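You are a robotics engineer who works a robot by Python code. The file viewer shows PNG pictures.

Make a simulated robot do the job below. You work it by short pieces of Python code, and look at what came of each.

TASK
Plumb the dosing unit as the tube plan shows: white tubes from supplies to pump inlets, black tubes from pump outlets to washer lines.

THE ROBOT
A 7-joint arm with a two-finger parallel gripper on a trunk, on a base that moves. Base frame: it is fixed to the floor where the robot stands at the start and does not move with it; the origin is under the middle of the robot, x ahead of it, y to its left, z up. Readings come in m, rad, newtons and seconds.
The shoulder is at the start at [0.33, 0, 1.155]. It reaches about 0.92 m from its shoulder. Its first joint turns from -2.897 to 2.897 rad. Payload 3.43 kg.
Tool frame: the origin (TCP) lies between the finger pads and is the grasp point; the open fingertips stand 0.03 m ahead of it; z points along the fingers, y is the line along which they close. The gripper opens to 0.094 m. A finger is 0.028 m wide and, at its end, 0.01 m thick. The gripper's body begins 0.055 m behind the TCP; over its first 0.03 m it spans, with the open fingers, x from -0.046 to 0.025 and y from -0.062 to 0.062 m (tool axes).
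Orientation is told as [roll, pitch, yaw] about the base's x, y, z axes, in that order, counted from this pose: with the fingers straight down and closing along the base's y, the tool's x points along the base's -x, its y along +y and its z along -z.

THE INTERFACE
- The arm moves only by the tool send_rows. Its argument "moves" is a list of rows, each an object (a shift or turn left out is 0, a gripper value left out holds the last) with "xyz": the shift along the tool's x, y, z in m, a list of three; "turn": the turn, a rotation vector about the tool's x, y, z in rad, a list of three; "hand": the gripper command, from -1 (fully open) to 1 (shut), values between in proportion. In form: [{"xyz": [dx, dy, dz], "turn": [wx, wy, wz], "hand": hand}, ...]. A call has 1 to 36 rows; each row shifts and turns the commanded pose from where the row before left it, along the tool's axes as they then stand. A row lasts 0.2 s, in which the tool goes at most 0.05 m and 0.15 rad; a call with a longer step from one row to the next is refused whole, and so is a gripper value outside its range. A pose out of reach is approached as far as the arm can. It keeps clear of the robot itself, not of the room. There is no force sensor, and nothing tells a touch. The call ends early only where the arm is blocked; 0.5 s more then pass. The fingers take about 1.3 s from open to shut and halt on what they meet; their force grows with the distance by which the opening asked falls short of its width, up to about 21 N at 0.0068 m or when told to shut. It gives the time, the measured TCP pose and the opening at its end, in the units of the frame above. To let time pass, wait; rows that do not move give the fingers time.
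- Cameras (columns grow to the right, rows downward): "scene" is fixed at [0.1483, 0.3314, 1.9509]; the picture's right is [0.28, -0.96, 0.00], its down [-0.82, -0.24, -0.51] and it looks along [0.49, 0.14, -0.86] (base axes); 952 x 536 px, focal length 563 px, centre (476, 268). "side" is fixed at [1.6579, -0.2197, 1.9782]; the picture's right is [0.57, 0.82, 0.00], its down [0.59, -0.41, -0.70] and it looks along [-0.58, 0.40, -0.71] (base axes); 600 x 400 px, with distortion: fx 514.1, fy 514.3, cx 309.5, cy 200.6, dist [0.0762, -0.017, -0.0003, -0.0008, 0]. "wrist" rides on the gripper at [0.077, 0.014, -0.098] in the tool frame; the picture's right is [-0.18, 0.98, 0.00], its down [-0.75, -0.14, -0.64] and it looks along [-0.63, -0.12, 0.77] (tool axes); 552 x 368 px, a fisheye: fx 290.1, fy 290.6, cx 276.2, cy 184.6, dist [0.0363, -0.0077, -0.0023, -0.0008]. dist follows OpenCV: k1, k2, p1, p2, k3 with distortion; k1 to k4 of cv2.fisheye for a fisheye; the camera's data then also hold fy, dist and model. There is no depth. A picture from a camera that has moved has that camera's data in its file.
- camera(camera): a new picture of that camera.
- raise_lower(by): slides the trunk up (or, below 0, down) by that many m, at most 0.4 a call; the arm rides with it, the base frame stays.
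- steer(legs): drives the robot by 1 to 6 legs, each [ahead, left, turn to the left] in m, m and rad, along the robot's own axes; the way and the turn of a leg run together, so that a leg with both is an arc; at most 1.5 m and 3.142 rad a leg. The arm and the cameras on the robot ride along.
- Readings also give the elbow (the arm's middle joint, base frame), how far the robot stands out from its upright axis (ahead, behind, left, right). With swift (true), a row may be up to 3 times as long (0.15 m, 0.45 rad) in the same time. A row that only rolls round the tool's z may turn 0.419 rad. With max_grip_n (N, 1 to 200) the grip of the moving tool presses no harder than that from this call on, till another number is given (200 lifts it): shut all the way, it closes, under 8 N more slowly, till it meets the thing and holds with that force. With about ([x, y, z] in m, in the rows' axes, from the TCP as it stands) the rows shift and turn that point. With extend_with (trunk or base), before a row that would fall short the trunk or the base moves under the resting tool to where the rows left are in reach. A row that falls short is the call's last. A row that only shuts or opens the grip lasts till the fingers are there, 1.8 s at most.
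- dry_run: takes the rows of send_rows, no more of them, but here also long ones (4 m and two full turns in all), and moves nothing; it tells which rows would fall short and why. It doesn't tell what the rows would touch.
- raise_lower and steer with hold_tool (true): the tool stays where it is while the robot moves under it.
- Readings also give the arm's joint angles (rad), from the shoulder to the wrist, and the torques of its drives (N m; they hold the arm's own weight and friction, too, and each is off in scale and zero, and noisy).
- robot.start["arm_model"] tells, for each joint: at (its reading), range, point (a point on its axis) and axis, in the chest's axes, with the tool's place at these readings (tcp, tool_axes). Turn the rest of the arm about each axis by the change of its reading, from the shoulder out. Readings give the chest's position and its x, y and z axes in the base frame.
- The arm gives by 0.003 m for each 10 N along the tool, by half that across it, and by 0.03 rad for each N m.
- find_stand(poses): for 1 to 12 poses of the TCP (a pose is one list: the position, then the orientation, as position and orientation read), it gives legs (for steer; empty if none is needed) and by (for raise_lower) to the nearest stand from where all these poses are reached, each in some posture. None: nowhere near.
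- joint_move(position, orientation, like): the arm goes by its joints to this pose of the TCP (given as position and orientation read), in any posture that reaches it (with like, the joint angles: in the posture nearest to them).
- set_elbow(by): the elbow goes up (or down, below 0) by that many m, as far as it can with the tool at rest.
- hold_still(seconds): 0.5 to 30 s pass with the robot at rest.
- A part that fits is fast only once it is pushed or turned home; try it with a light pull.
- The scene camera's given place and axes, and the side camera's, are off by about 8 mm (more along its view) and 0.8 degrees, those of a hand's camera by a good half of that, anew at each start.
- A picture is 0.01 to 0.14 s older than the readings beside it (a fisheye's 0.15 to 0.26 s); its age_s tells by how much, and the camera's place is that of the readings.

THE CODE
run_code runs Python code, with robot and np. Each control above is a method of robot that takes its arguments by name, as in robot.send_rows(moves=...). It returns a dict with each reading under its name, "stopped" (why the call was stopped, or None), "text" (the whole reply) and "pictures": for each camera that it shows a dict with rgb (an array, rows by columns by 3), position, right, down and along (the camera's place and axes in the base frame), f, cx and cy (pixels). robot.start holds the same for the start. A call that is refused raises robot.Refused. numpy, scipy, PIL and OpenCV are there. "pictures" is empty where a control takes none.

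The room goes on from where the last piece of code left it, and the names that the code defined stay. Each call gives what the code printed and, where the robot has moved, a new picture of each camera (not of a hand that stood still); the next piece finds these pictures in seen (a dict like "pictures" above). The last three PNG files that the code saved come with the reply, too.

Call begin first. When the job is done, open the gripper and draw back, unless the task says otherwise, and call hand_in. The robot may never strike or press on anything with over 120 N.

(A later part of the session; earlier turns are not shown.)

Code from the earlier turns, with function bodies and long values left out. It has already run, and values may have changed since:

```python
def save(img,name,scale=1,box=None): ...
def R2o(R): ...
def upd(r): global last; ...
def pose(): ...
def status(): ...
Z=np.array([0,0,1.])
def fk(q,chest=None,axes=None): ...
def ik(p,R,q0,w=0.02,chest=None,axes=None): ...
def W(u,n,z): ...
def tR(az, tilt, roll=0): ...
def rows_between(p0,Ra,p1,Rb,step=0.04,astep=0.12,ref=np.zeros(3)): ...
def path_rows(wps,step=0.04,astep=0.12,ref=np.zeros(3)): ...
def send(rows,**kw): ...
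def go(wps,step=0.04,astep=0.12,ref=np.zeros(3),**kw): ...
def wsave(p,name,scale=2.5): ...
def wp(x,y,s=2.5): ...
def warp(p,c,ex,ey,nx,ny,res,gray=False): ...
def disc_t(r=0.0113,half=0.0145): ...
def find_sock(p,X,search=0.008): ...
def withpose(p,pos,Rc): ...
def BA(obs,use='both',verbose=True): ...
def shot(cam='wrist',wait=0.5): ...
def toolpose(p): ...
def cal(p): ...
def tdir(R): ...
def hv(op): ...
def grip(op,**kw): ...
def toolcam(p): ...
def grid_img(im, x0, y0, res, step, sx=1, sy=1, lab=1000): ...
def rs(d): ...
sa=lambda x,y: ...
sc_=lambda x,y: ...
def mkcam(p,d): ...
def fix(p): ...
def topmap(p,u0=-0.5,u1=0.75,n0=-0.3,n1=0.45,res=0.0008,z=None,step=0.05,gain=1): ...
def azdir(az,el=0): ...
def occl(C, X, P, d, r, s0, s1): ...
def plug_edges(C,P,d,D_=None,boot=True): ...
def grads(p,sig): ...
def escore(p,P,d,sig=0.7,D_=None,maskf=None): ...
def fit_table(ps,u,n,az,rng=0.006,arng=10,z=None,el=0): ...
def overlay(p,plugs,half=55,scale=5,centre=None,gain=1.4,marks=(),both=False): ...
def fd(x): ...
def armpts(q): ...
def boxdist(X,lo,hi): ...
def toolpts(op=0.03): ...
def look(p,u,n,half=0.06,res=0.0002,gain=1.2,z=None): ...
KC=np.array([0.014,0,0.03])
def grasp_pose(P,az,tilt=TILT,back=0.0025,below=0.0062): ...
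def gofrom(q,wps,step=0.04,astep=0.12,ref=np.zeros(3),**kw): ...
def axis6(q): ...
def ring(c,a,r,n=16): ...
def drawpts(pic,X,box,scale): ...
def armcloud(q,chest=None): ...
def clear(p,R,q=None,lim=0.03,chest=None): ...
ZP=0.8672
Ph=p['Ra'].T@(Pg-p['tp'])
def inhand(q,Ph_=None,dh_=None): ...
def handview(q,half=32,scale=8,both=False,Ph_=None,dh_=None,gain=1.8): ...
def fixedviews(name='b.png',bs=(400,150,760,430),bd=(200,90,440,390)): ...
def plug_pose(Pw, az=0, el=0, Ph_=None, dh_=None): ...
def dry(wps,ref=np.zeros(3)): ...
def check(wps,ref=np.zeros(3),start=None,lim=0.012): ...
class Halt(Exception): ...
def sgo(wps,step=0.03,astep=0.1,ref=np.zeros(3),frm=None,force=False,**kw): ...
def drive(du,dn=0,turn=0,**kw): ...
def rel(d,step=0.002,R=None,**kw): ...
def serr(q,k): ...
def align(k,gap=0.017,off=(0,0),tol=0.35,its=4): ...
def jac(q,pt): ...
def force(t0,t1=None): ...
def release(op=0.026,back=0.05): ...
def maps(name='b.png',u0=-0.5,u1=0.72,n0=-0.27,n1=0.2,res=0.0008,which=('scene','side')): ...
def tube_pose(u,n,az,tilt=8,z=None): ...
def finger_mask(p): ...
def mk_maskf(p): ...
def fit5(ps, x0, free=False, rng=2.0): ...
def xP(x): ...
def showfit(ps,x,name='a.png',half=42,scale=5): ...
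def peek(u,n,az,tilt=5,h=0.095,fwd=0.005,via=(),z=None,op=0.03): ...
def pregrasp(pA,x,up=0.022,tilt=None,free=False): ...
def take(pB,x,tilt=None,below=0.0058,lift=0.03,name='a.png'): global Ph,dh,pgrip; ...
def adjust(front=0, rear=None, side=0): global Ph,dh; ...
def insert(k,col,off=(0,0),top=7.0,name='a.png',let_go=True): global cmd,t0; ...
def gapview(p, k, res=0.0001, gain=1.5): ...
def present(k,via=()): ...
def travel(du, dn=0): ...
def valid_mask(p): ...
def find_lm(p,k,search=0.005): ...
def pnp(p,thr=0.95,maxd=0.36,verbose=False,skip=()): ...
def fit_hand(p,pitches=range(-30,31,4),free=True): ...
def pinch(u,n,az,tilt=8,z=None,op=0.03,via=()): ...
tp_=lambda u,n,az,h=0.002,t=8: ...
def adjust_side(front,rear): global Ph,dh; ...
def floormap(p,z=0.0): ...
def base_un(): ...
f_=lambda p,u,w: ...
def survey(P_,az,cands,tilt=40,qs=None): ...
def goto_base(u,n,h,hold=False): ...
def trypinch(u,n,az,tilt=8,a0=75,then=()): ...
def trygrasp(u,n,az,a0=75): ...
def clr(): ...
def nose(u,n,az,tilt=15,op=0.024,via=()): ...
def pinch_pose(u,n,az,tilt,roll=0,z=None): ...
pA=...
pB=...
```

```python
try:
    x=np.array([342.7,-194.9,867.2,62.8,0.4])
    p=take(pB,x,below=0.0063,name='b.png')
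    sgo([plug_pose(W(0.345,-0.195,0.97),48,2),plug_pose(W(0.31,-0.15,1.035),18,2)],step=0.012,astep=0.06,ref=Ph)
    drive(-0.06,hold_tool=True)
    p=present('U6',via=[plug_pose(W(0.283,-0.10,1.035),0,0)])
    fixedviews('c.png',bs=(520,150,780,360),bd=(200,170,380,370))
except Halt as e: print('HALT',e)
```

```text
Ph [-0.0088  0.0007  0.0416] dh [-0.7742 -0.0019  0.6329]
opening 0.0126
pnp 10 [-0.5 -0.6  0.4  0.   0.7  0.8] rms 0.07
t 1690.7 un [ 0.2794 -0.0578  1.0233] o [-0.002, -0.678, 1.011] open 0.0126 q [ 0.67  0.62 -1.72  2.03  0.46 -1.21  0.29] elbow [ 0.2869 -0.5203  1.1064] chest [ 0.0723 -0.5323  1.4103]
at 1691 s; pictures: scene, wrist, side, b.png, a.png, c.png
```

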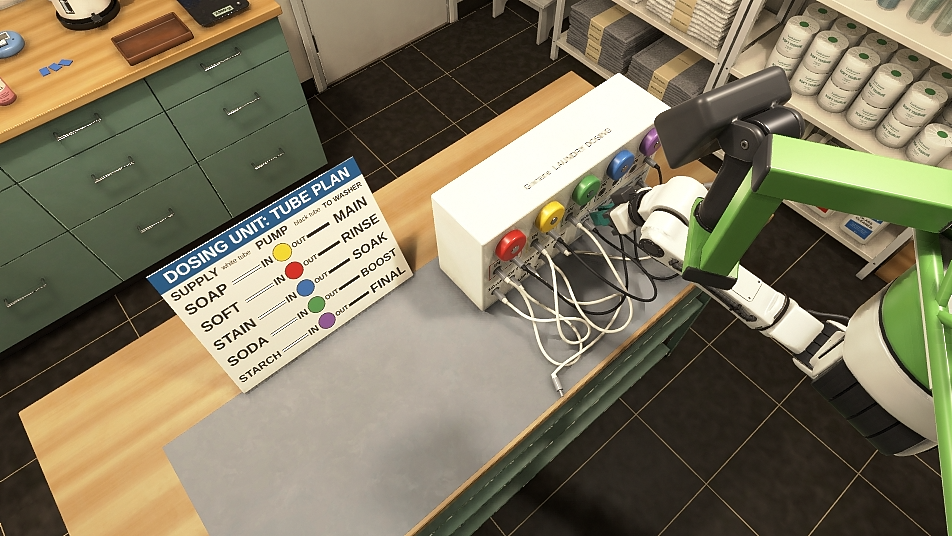

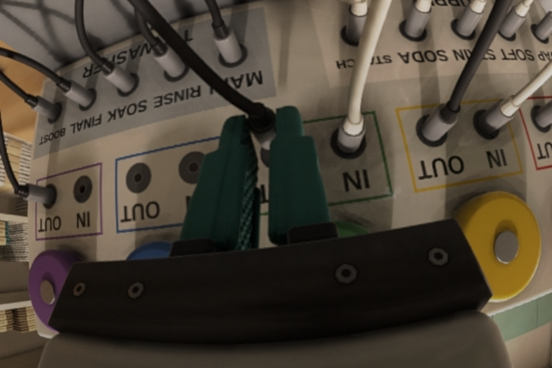

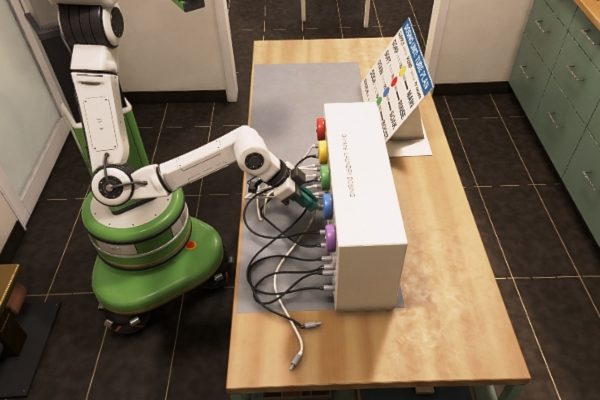

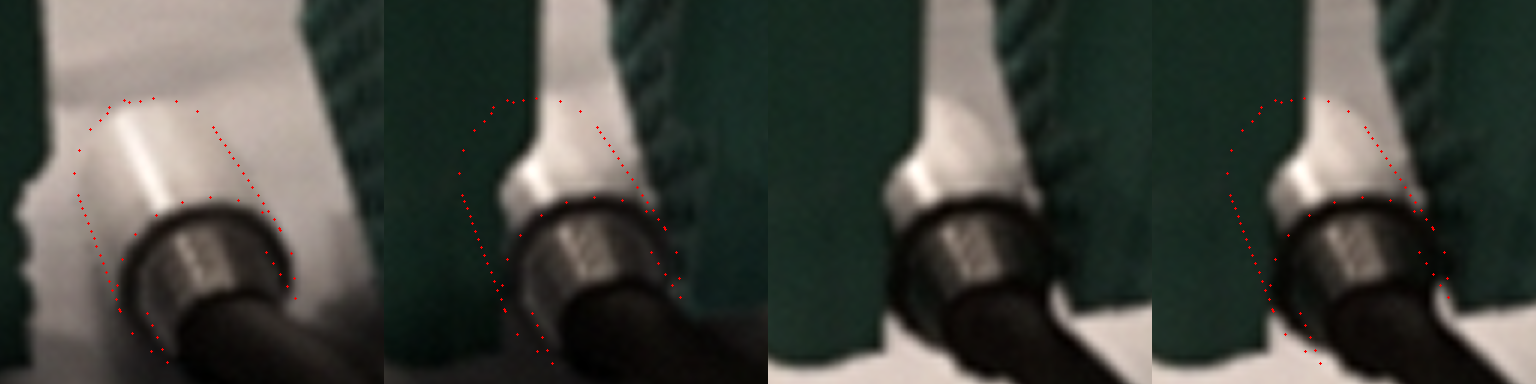

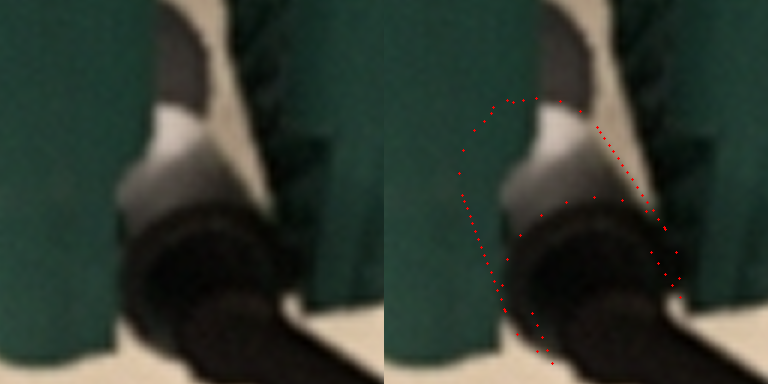

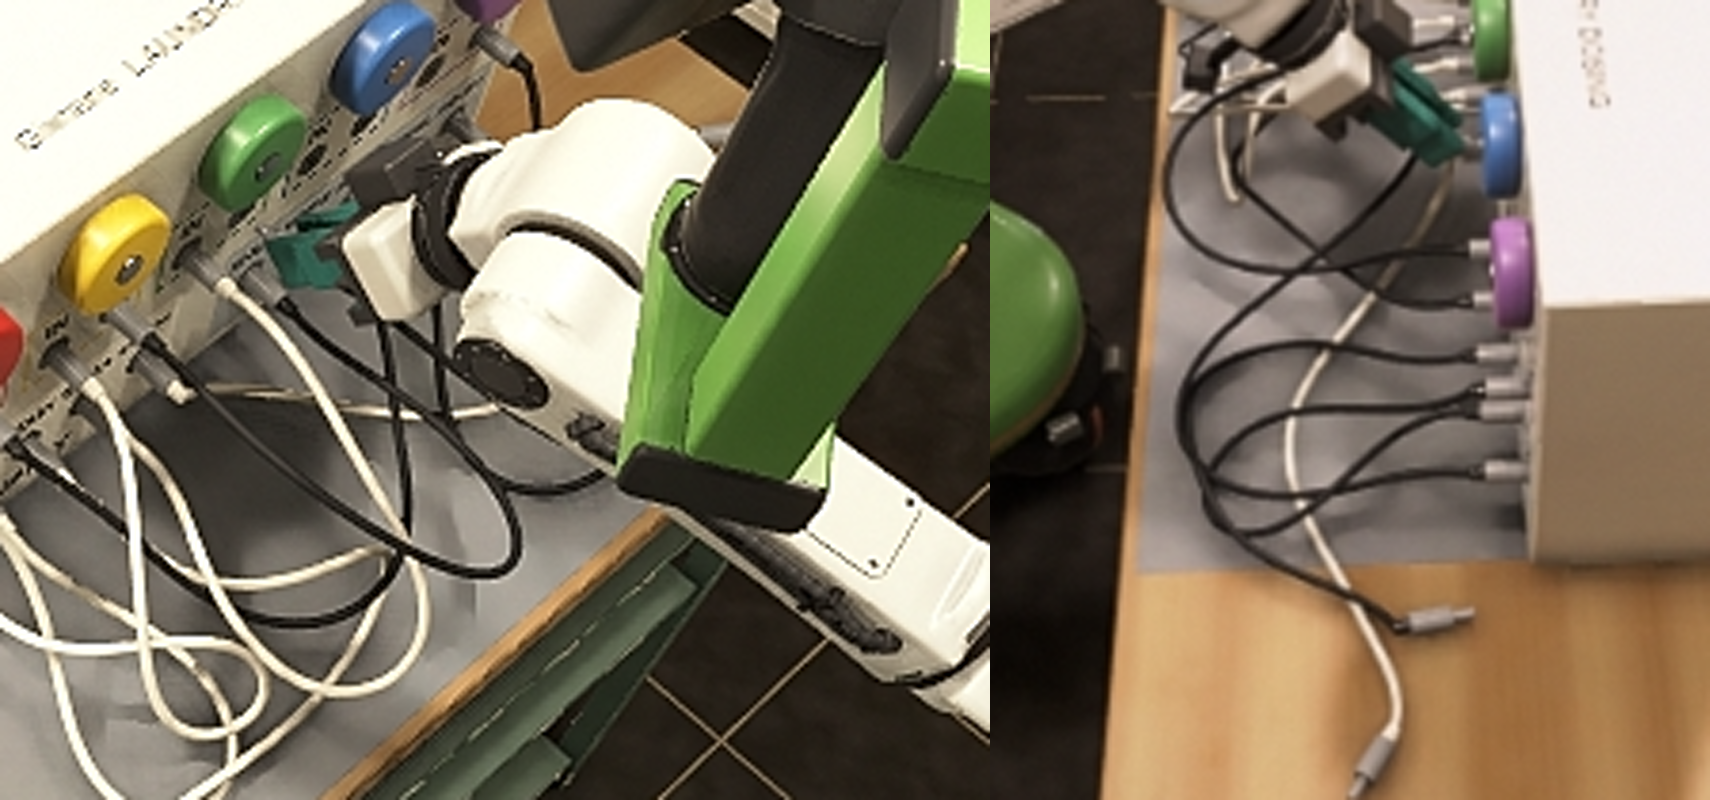

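```python
adjust(-0.6,-1.0); adjust_side(0.3,-0.2)
try:
    insert('U6','B')
except Halt as e:
    print('HALT',e)
status()
```

```text
Ph [-0.0086  0.0007  0.0419] pitch change -0.8
 align U6 [  0.23 -25.51  -1.05] ang 1.39 n 10
 align U6 [  0.74 -17.68   0.16] ang 0.17 n 10
 align U6 [  0.14 -16.87  -0.29] ang 0.15 n 10
 cmd -6.0 meas [-0.1 -7.4 -0.3] 10 0.0126 F [ 2.1  5.8 -1.9]
 cmd 1.0 meas [ 0.3 -2.5 -0.8] 10 0.0126 F [ 1.3 13.1  0.1]
 cmd 5.0 meas [ 0.2 -0.8 -0.9] 11 0.0126 F [ 0.6 16.3 -0.6]
 cmd 7.0 meas [ 0.1  0.9 -0.8] 11 0.0126 F [ 1.6 20.  -0.7]
 cmd -0.6 meas [ 0.   0.9 -0.3] 11 0.0126 F [ 0.5 -3.4 -0.7]
SEATED U6 {'L1': 'W', 'L5': 'W', 'L10': 'B', 'L9': 'B', 'U10': 'B', 'L2': 'W', 'U1': 'W', 'L3': 'W', 'L7': 'B', 'U2': 'B', 'L4': 'W', 'U5': 'W', 'U3': 'W', 'L6': 'B', 'U4': 'B', 'L8': 'B', 'U6': 'B'}
t 1704.4 un [ 0.2794 -0.0776  1.0975] o [0.0, -0.703, 0.999] open 0.0257 q [ 0.67  0.69 -1.65  2.22  0.52 -1.36  0.37] elbow [ 0.3075 -0.5204  1.125 ] chest [ 0.0726 -0.5317  1.409 ]
at 1704 s; pictures: scene, wrist, side, a.png
```

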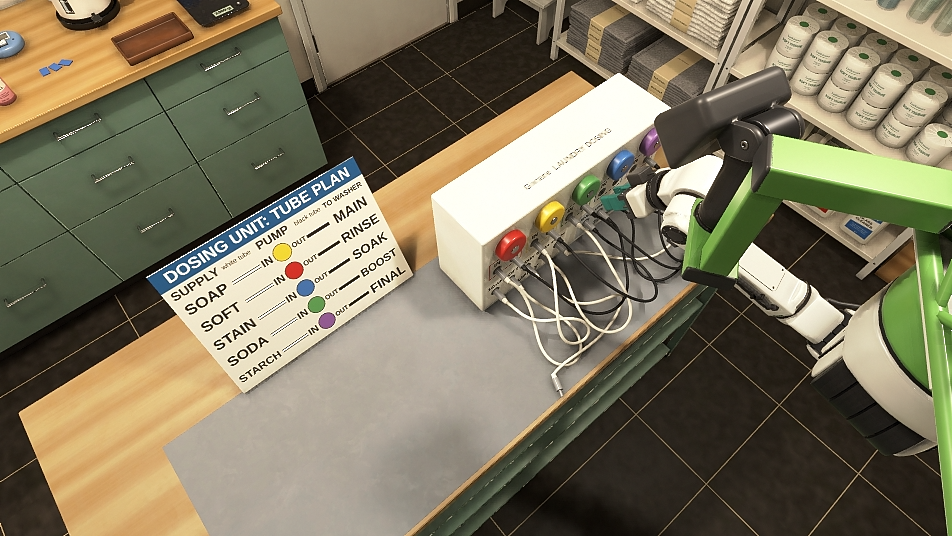

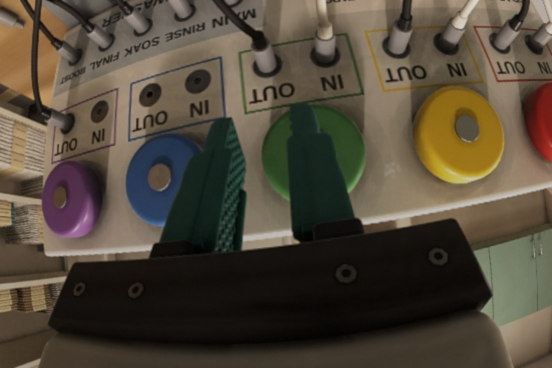

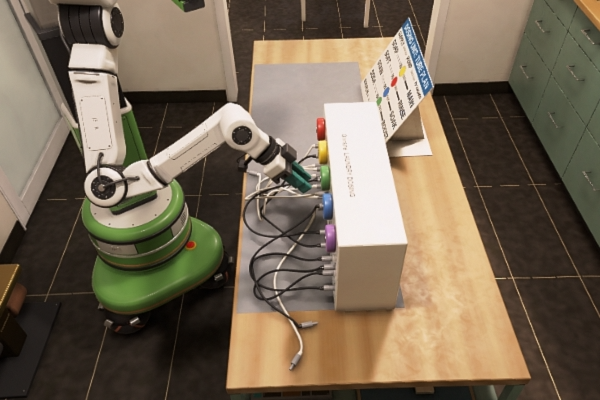

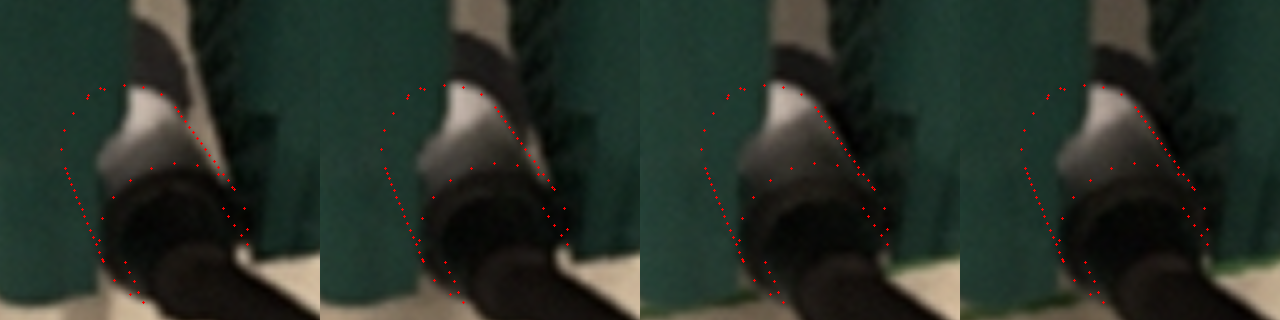

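```python
try:
    sgo([(W(0.30,-0.14,1.13),tR(0,15))])
    drive(0.13); upd(robot.set_elbow(by=0.1))
    sgo([(W(0.43,-0.17,1.14),tR(0,-12))])
    p1=pnp(shot())
    drive(0.25)
    maps('b.png',u0=-0.05,u1=0.72,n0=-0.3,n1=0.05,res=0.0006)
    save(p1['rgb'],'a.png',scale=2.5)
except Halt as e: print('HALT',e)
status()
```

```text
t 1713.2 un [ 0.6779 -0.1704  1.1416] o [0.001, 0.209, 1.006] open 0.0257 q [ 0.42  1.44 -1.66  2.12  1.55 -1.72  0.7 ] elbow [ 0.8097 -0.4458  1.3604] chest [ 0.4523 -0.5332  1.408 ]
at 1713 s; pictures: scene, wrist, side, b.png, a.png
```

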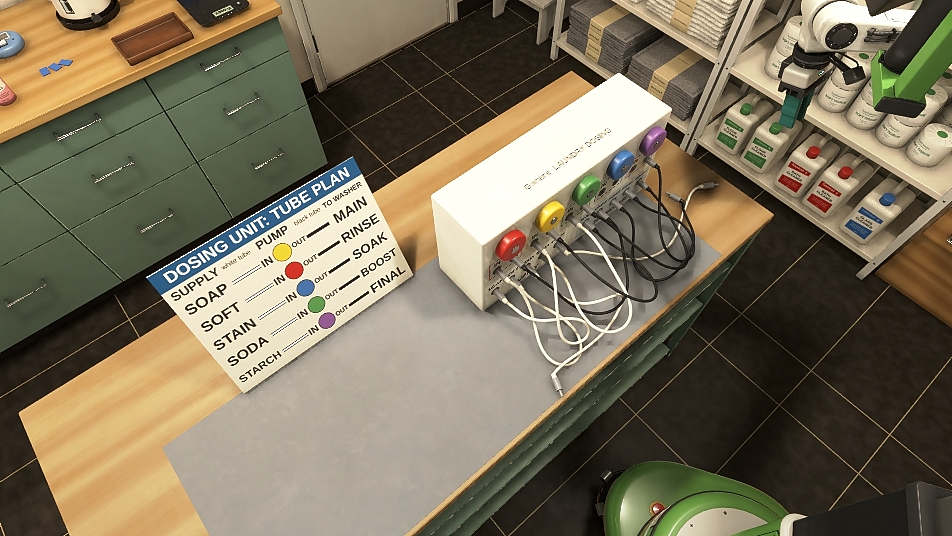

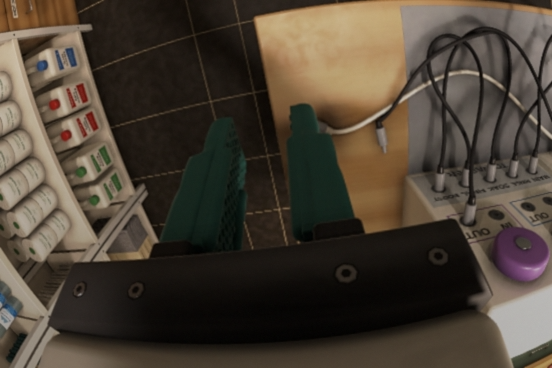

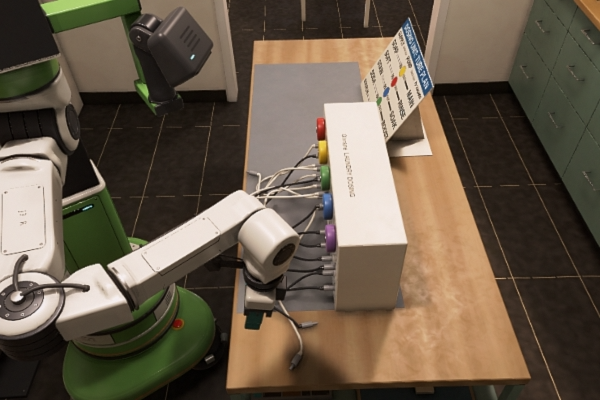

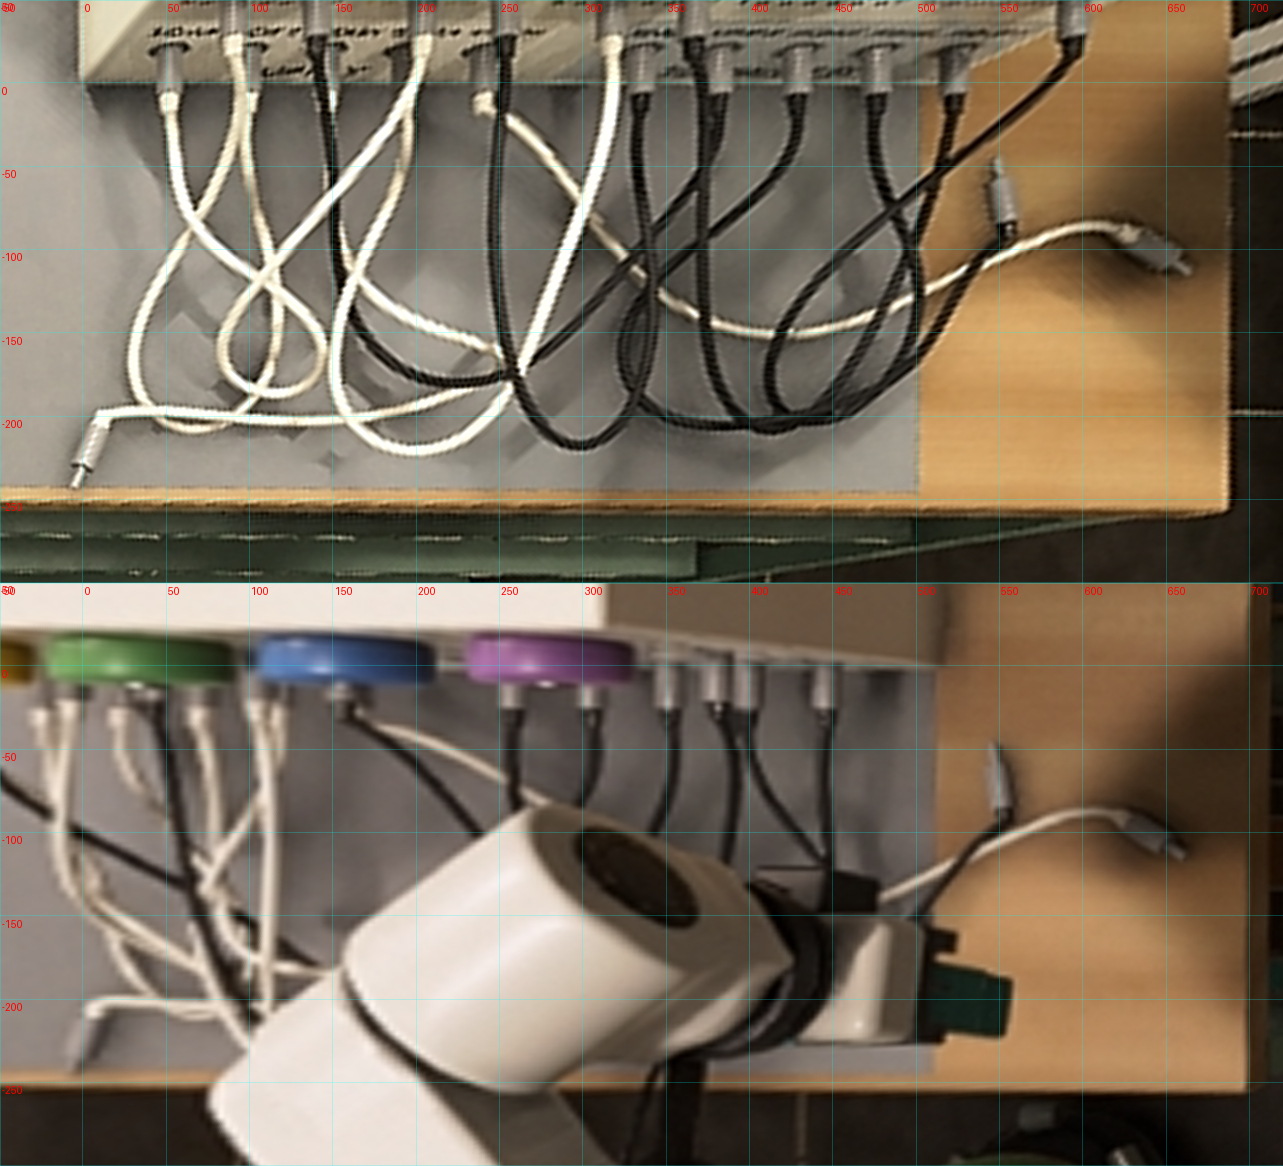

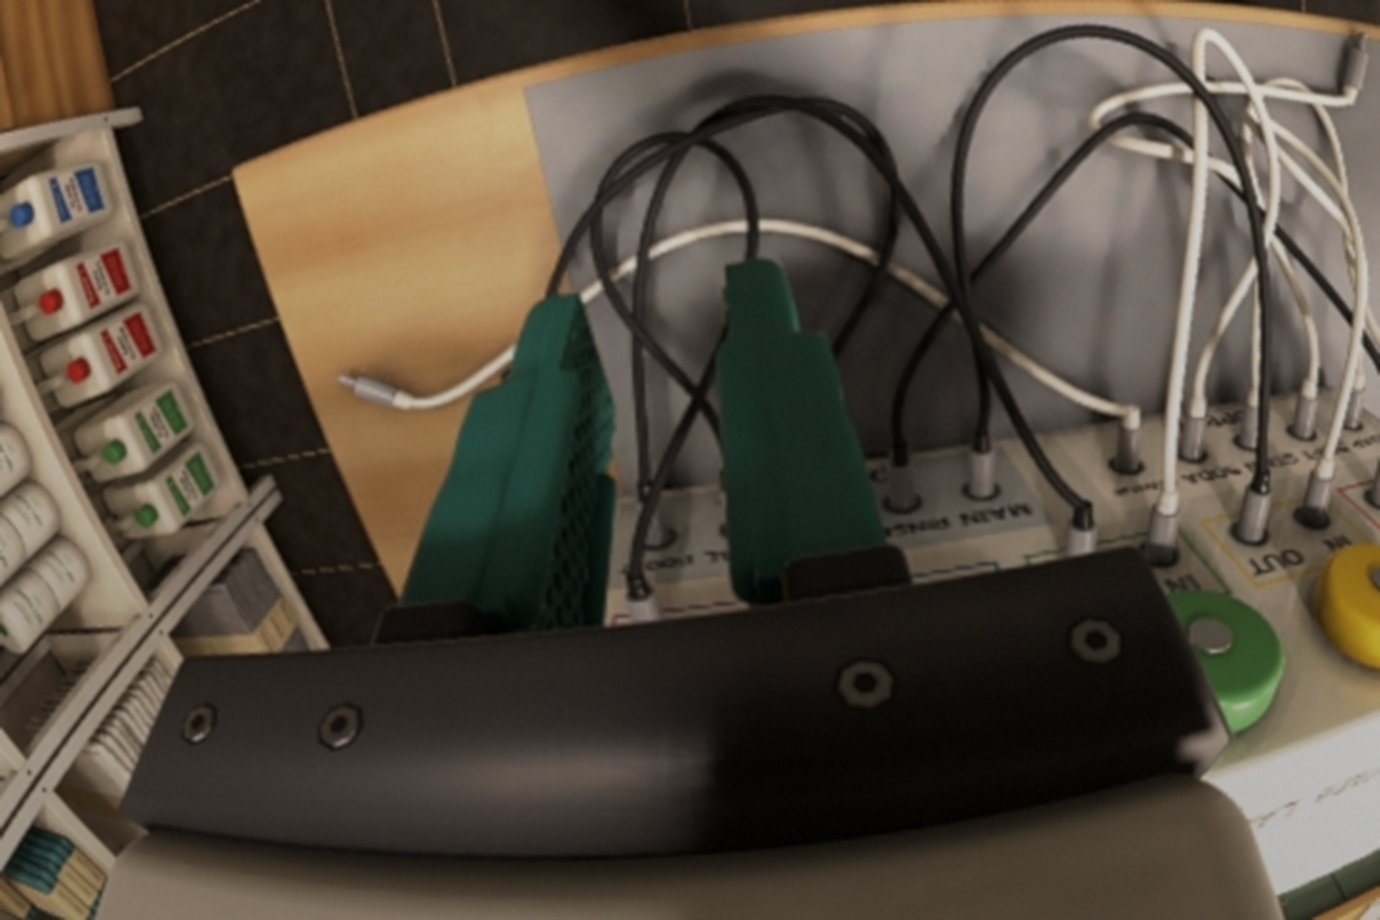

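```python
try:
    drive(-0.12)
    pA=peek(0.552,-0.075,8,tilt=14,fwd=-0.02,op=0.024,via=[(W(0.56,-0.13,1.05),tR(8,10))]); print(clr())
    save(look(pA,0.555,-0.08,half=0.06,res=0.0002,gain=1.5),'a.png')
except Halt as e: print('HALT',e)
status()
```

```text
{}
t 1718.1 un [ 0.5552 -0.0942  0.9642] o [0.0, -0.244, 1.15] open 0.0257 q [ 0.47  1.09 -1.93  1.89  0.9  -1.2   0.43] elbow [ 0.6484 -0.4711  1.2282] chest [ 0.3293 -0.5333  1.4086]
at 1718 s; pictures: scene, wrist, side, a.png
```

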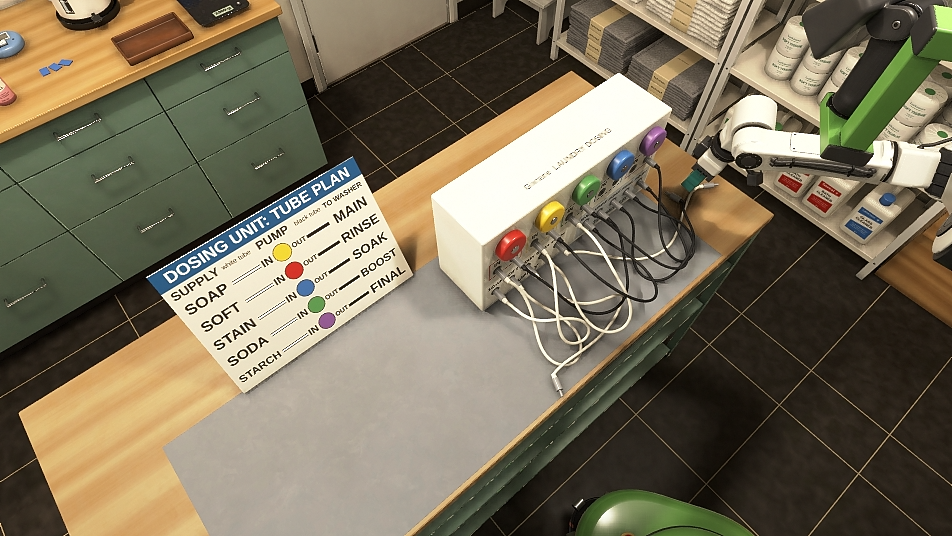

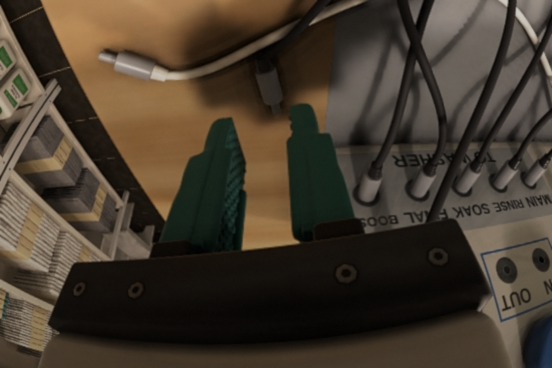

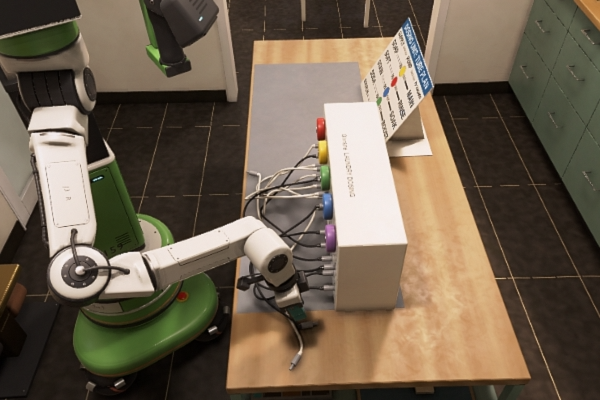

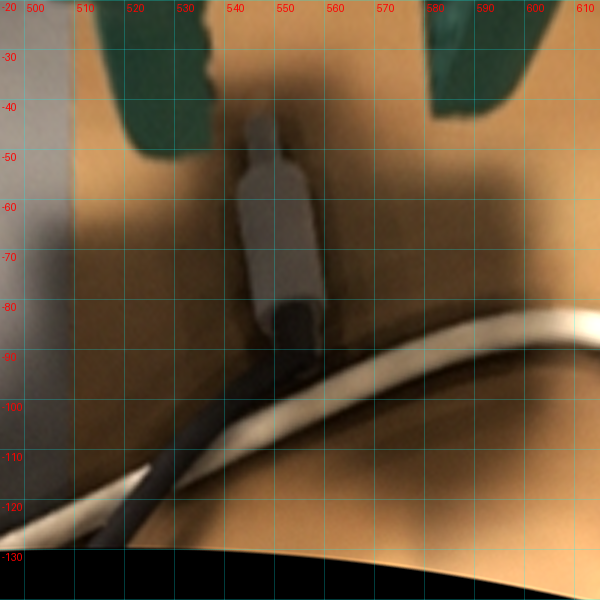

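```python
try:
    f=fit_table([pA],0.549,-0.057,9,0.0015,5); print(f)
    pB,x=pregrasp(pA,[f[0]*1000,f[1]*1000,ZP*1000,f[2],0]); print(clr())
except Halt as e: print('HALT',e)
status()
```

```text
(np.float64(0.5492414157087396), np.float64(-0.05793384509527121), np.float64(9.579408412328585), np.float64(0.2050198794920786))
fit2 [549.1 -57.8 867.1   9.1   0.4] 0.181
{}
t 1720.2 un [ 0.5543 -0.0902  0.9137] o [-0.004, -0.701, 1.175] open 0.0257 q [ 0.75  0.86 -2.08  1.82  0.56 -0.68  0.27] elbow [ 0.5978 -0.5527  1.1509] chest [ 0.3292 -0.5334  1.409 ]
at 1720 s; pictures: scene, wrist, side, a.png
```

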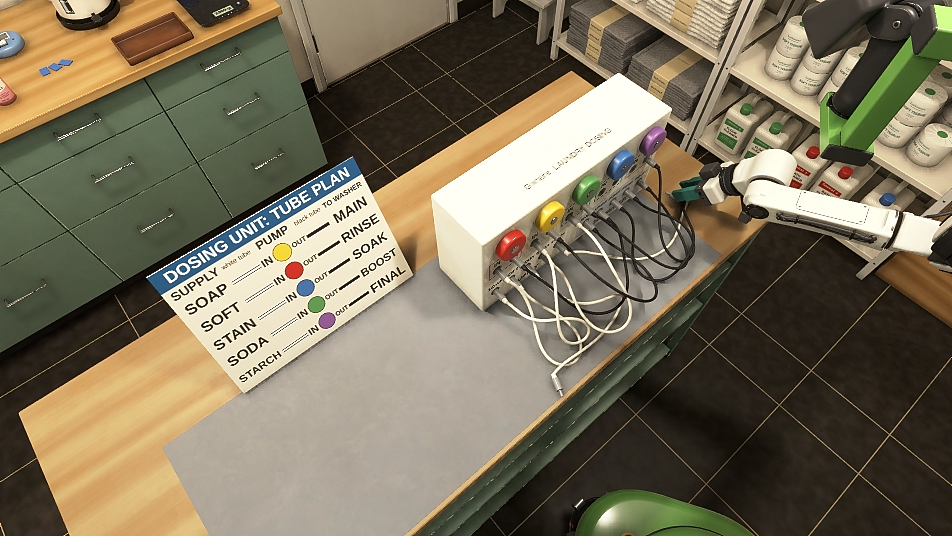

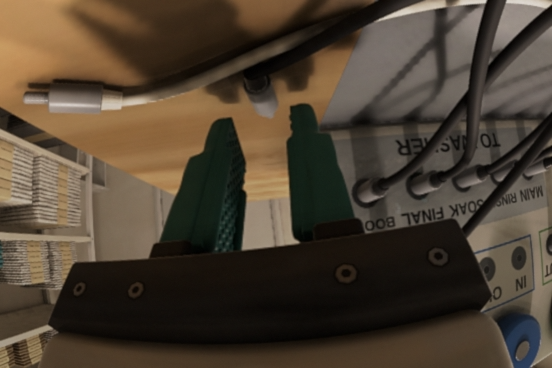

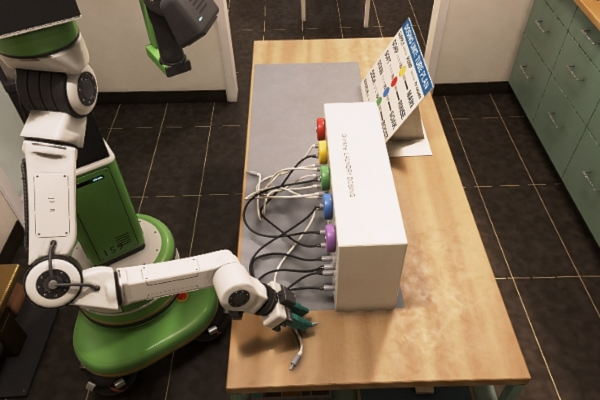

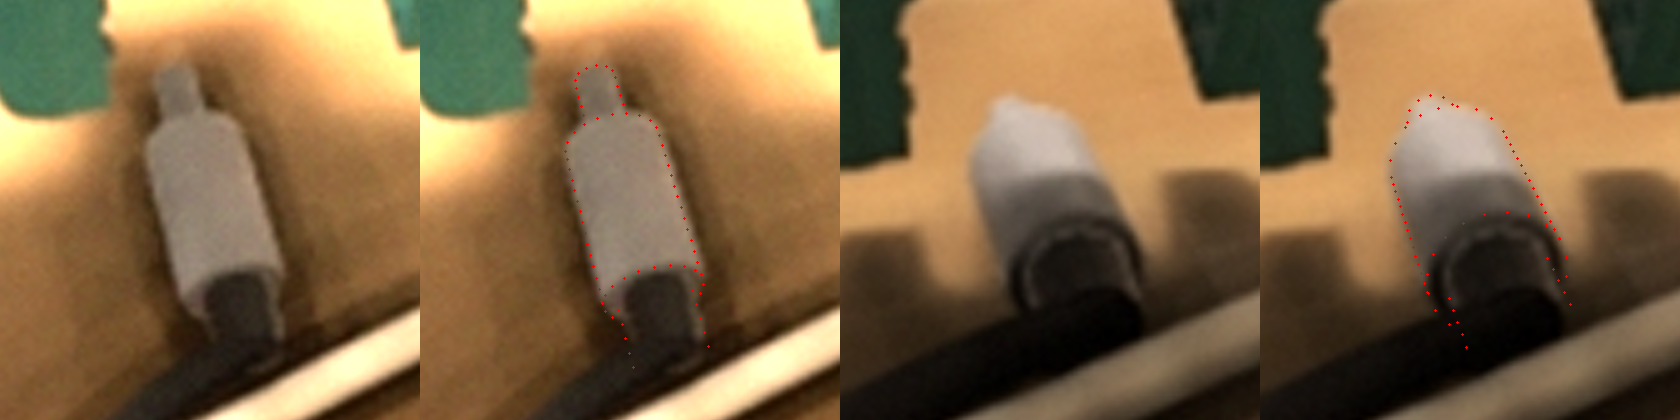

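```python
try:
    x=np.array([549.1,-57.8,867.0,9.1,0.4])
    p=take(pB,x,below=0.0063,name='b.png')
    sgo([plug_pose(W(0.55,-0.10,0.97),8,2),plug_pose(W(0.52,-0.13,1.05),3,3)],step=0.012,astep=0.06,ref=Ph)
    drive(-0.14)
    p=present('U8',via=[plug_pose(W(0.378,-0.10,1.04),0,0)])
    fixedviews('c.png',bs=(520,150,780,360),bd=(200,170,380,370))
except Halt as e: print('HALT',e)
```

```text
Ph [-0.0083  0.0009  0.04  ] dh [-0.7712 -0.0069  0.6366]
opening 0.0127
pnp 8 [-0.1  0.2 -0.6 -0.2  0.1 -0.1] rms 0.07
t 1733.4 un [ 0.3806 -0.0564  1.023 ] o [0.001, -0.688, 1.007] open 0.0127 q [ 0.62  0.84 -1.89  2.05  0.44 -1.08  0.56] elbow [ 0.4583 -0.5195  1.1493] chest [ 0.1881 -0.5346  1.4091]
at 1733 s; pictures: scene, wrist, side, b.png, a.png, c.png
```

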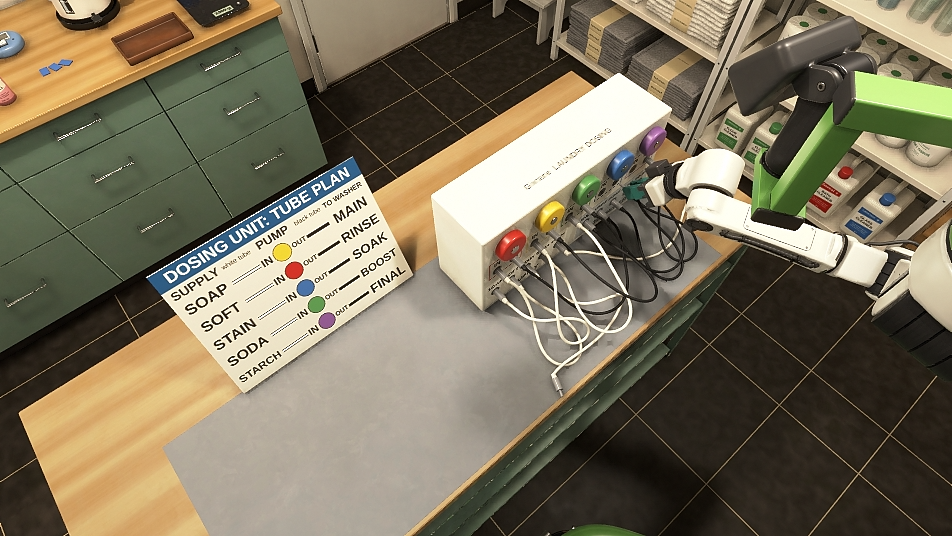

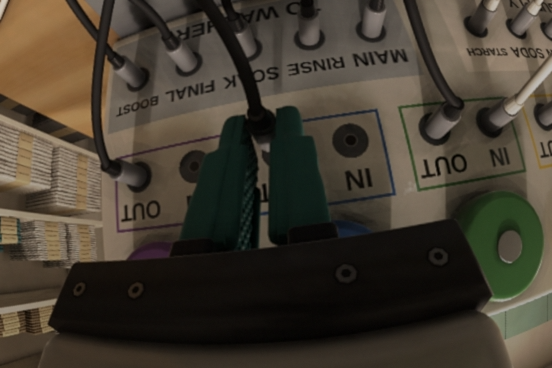

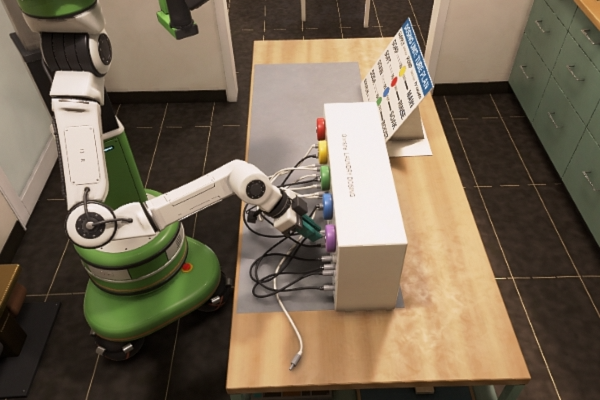

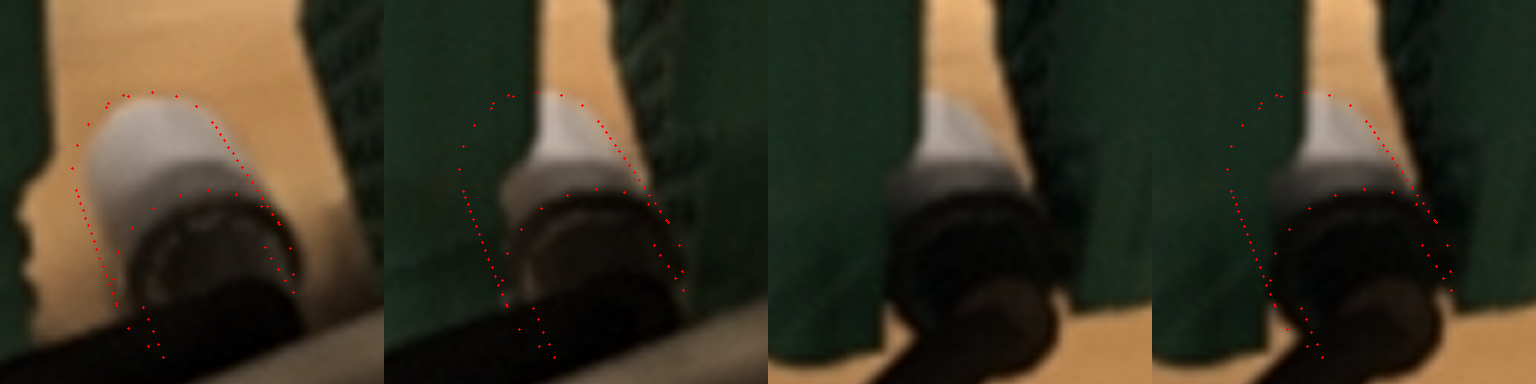

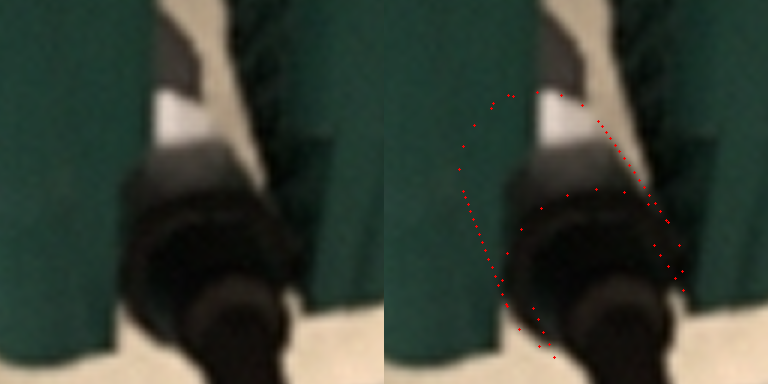

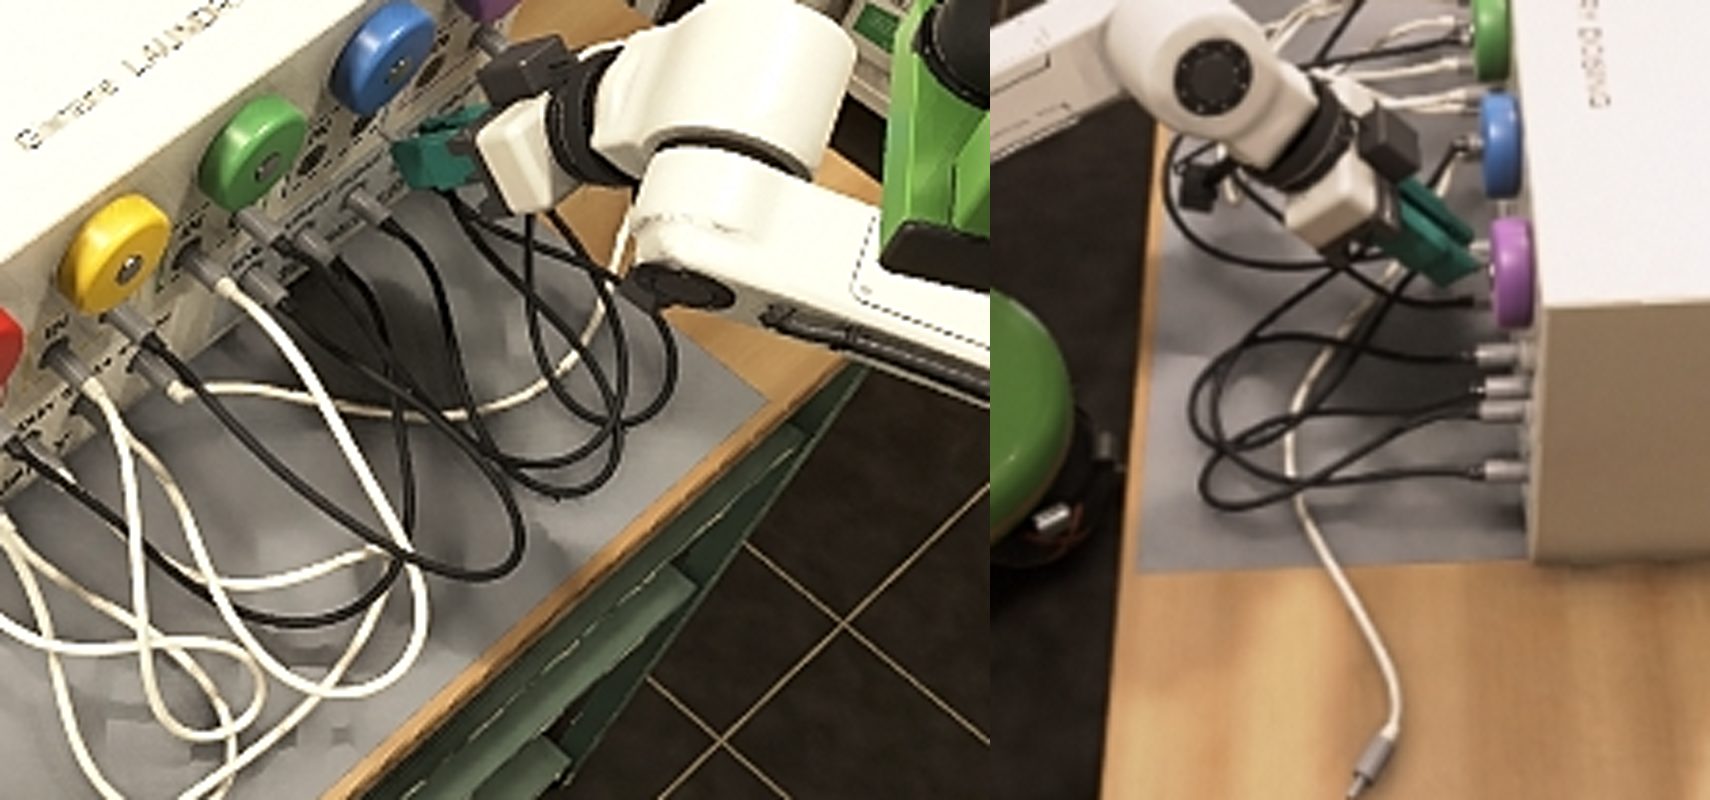

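```python
adjust(0.4,-0.5)
try:
    insert('U8','B')
except Halt as e:
    print('HALT',e)
status()
```

```text
Ph [-0.0084  0.0007  0.0398] pitch change -0.0
 align U8 [  0.43 -24.98   0.15] ang 0.23 n 8
 align U8 [  0.47 -17.45   0.15] ang 0.24 n 8
 align U8 [ -0.16 -16.73   0.03] ang 0.48 n 8
 cmd -6.0 meas [-0.  -6.9  0.6] 6 0.0127 F [1.1 5.4 0.2]
 cmd 1.0 meas [ 0.1 -1.9  0.1] 6 0.0127 F [ 2.  14.3 -3.6]
 cmd 5.0 meas [ 0.2 -0.4  0. ] 6 0.0127 F [ 2.5 19.8 -2.4]
 cmd 7.0 meas [ 0.1 -0.3 -0.1] 6 0.0127 F [ 2.5 25.1 -2.5]
 cmd -1.8 meas [ 0.1 -0.5 -0. ] 7 0.0127 F [ 0.2  0.7 -2.6]
 cmd -3.0 meas [ 0.1 -0.5 -0. ] 7 0.0127 F [-1.2 -4.6 -1.8]
SEATED U8 {'L1': 'W', 'L5': 'W', 'L10': 'B', 'L9': 'B', 'U10': 'B', 'L2': 'W', 'U1': 'W', 'L3': 'W', 'L7': 'B', 'U2': 'B', 'L4': 'W', 'U5': 'W', 'U3': 'W', 'L6': 'B', 'U4': 'B', 'L8': 'B', 'U6': 'B', 'U8': 'B'}
t 1748.5 un [ 0.379  -0.0749  1.096 ] o [0.001, -0.7, 1.017] open 0.0257 q [ 0.65  0.93 -1.82  2.24  0.53 -1.21  0.61] elbow [ 0.4835 -0.5245  1.1782] chest [ 0.1893 -0.5349  1.4082]
at 1748 s; pictures: scene, wrist, side, a.png
```

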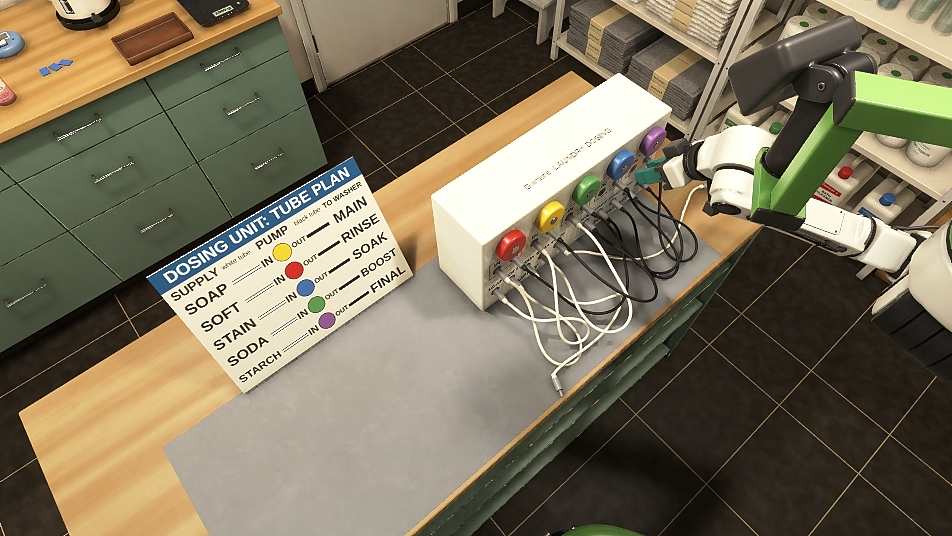

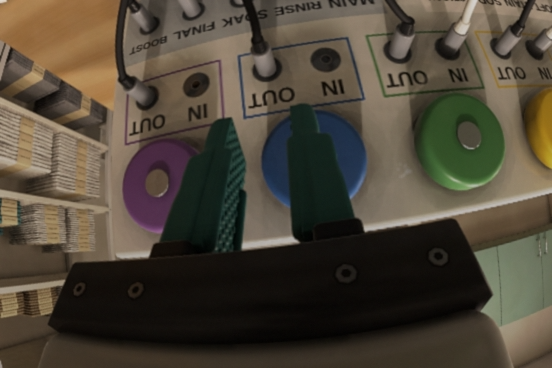

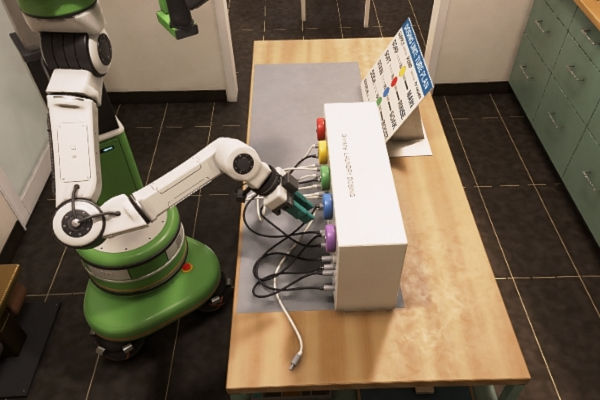

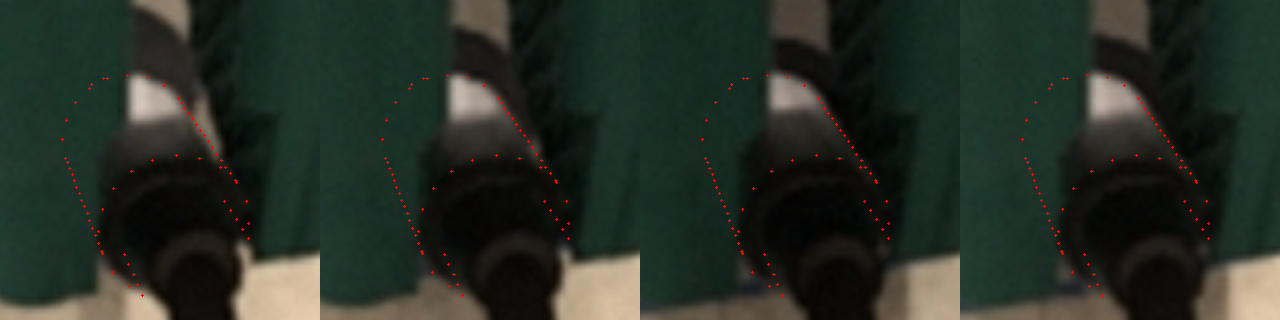

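```python
try:
    sgo([(W(0.40,-0.14,1.13),tR(0,15))]); drive(0.17)
    grip(0.026)
    sgo([(W(0.63,-0.12,1.06),tR(45,8)),(W(0.64,-0.10,0.97),tR(58,8))])
    p=pnp(shot()); save(look(p,0.63,-0.10,half=0.06,res=0.0002),'a.png')
except Halt as e: print('HALT',e)
status()
```

```text
t 1756.2 un [ 0.6396 -0.1003  0.9699] o [0.0, -0.139, 2.028] open 0.0257 q [ 0.42  1.16 -1.83  1.7   1.22 -1.28 -0.67] elbow [ 0.688  -0.4506  1.2546] chest [ 0.3575 -0.5355  1.4095]
at 1756 s; pictures: scene, wrist, side, a.png
```

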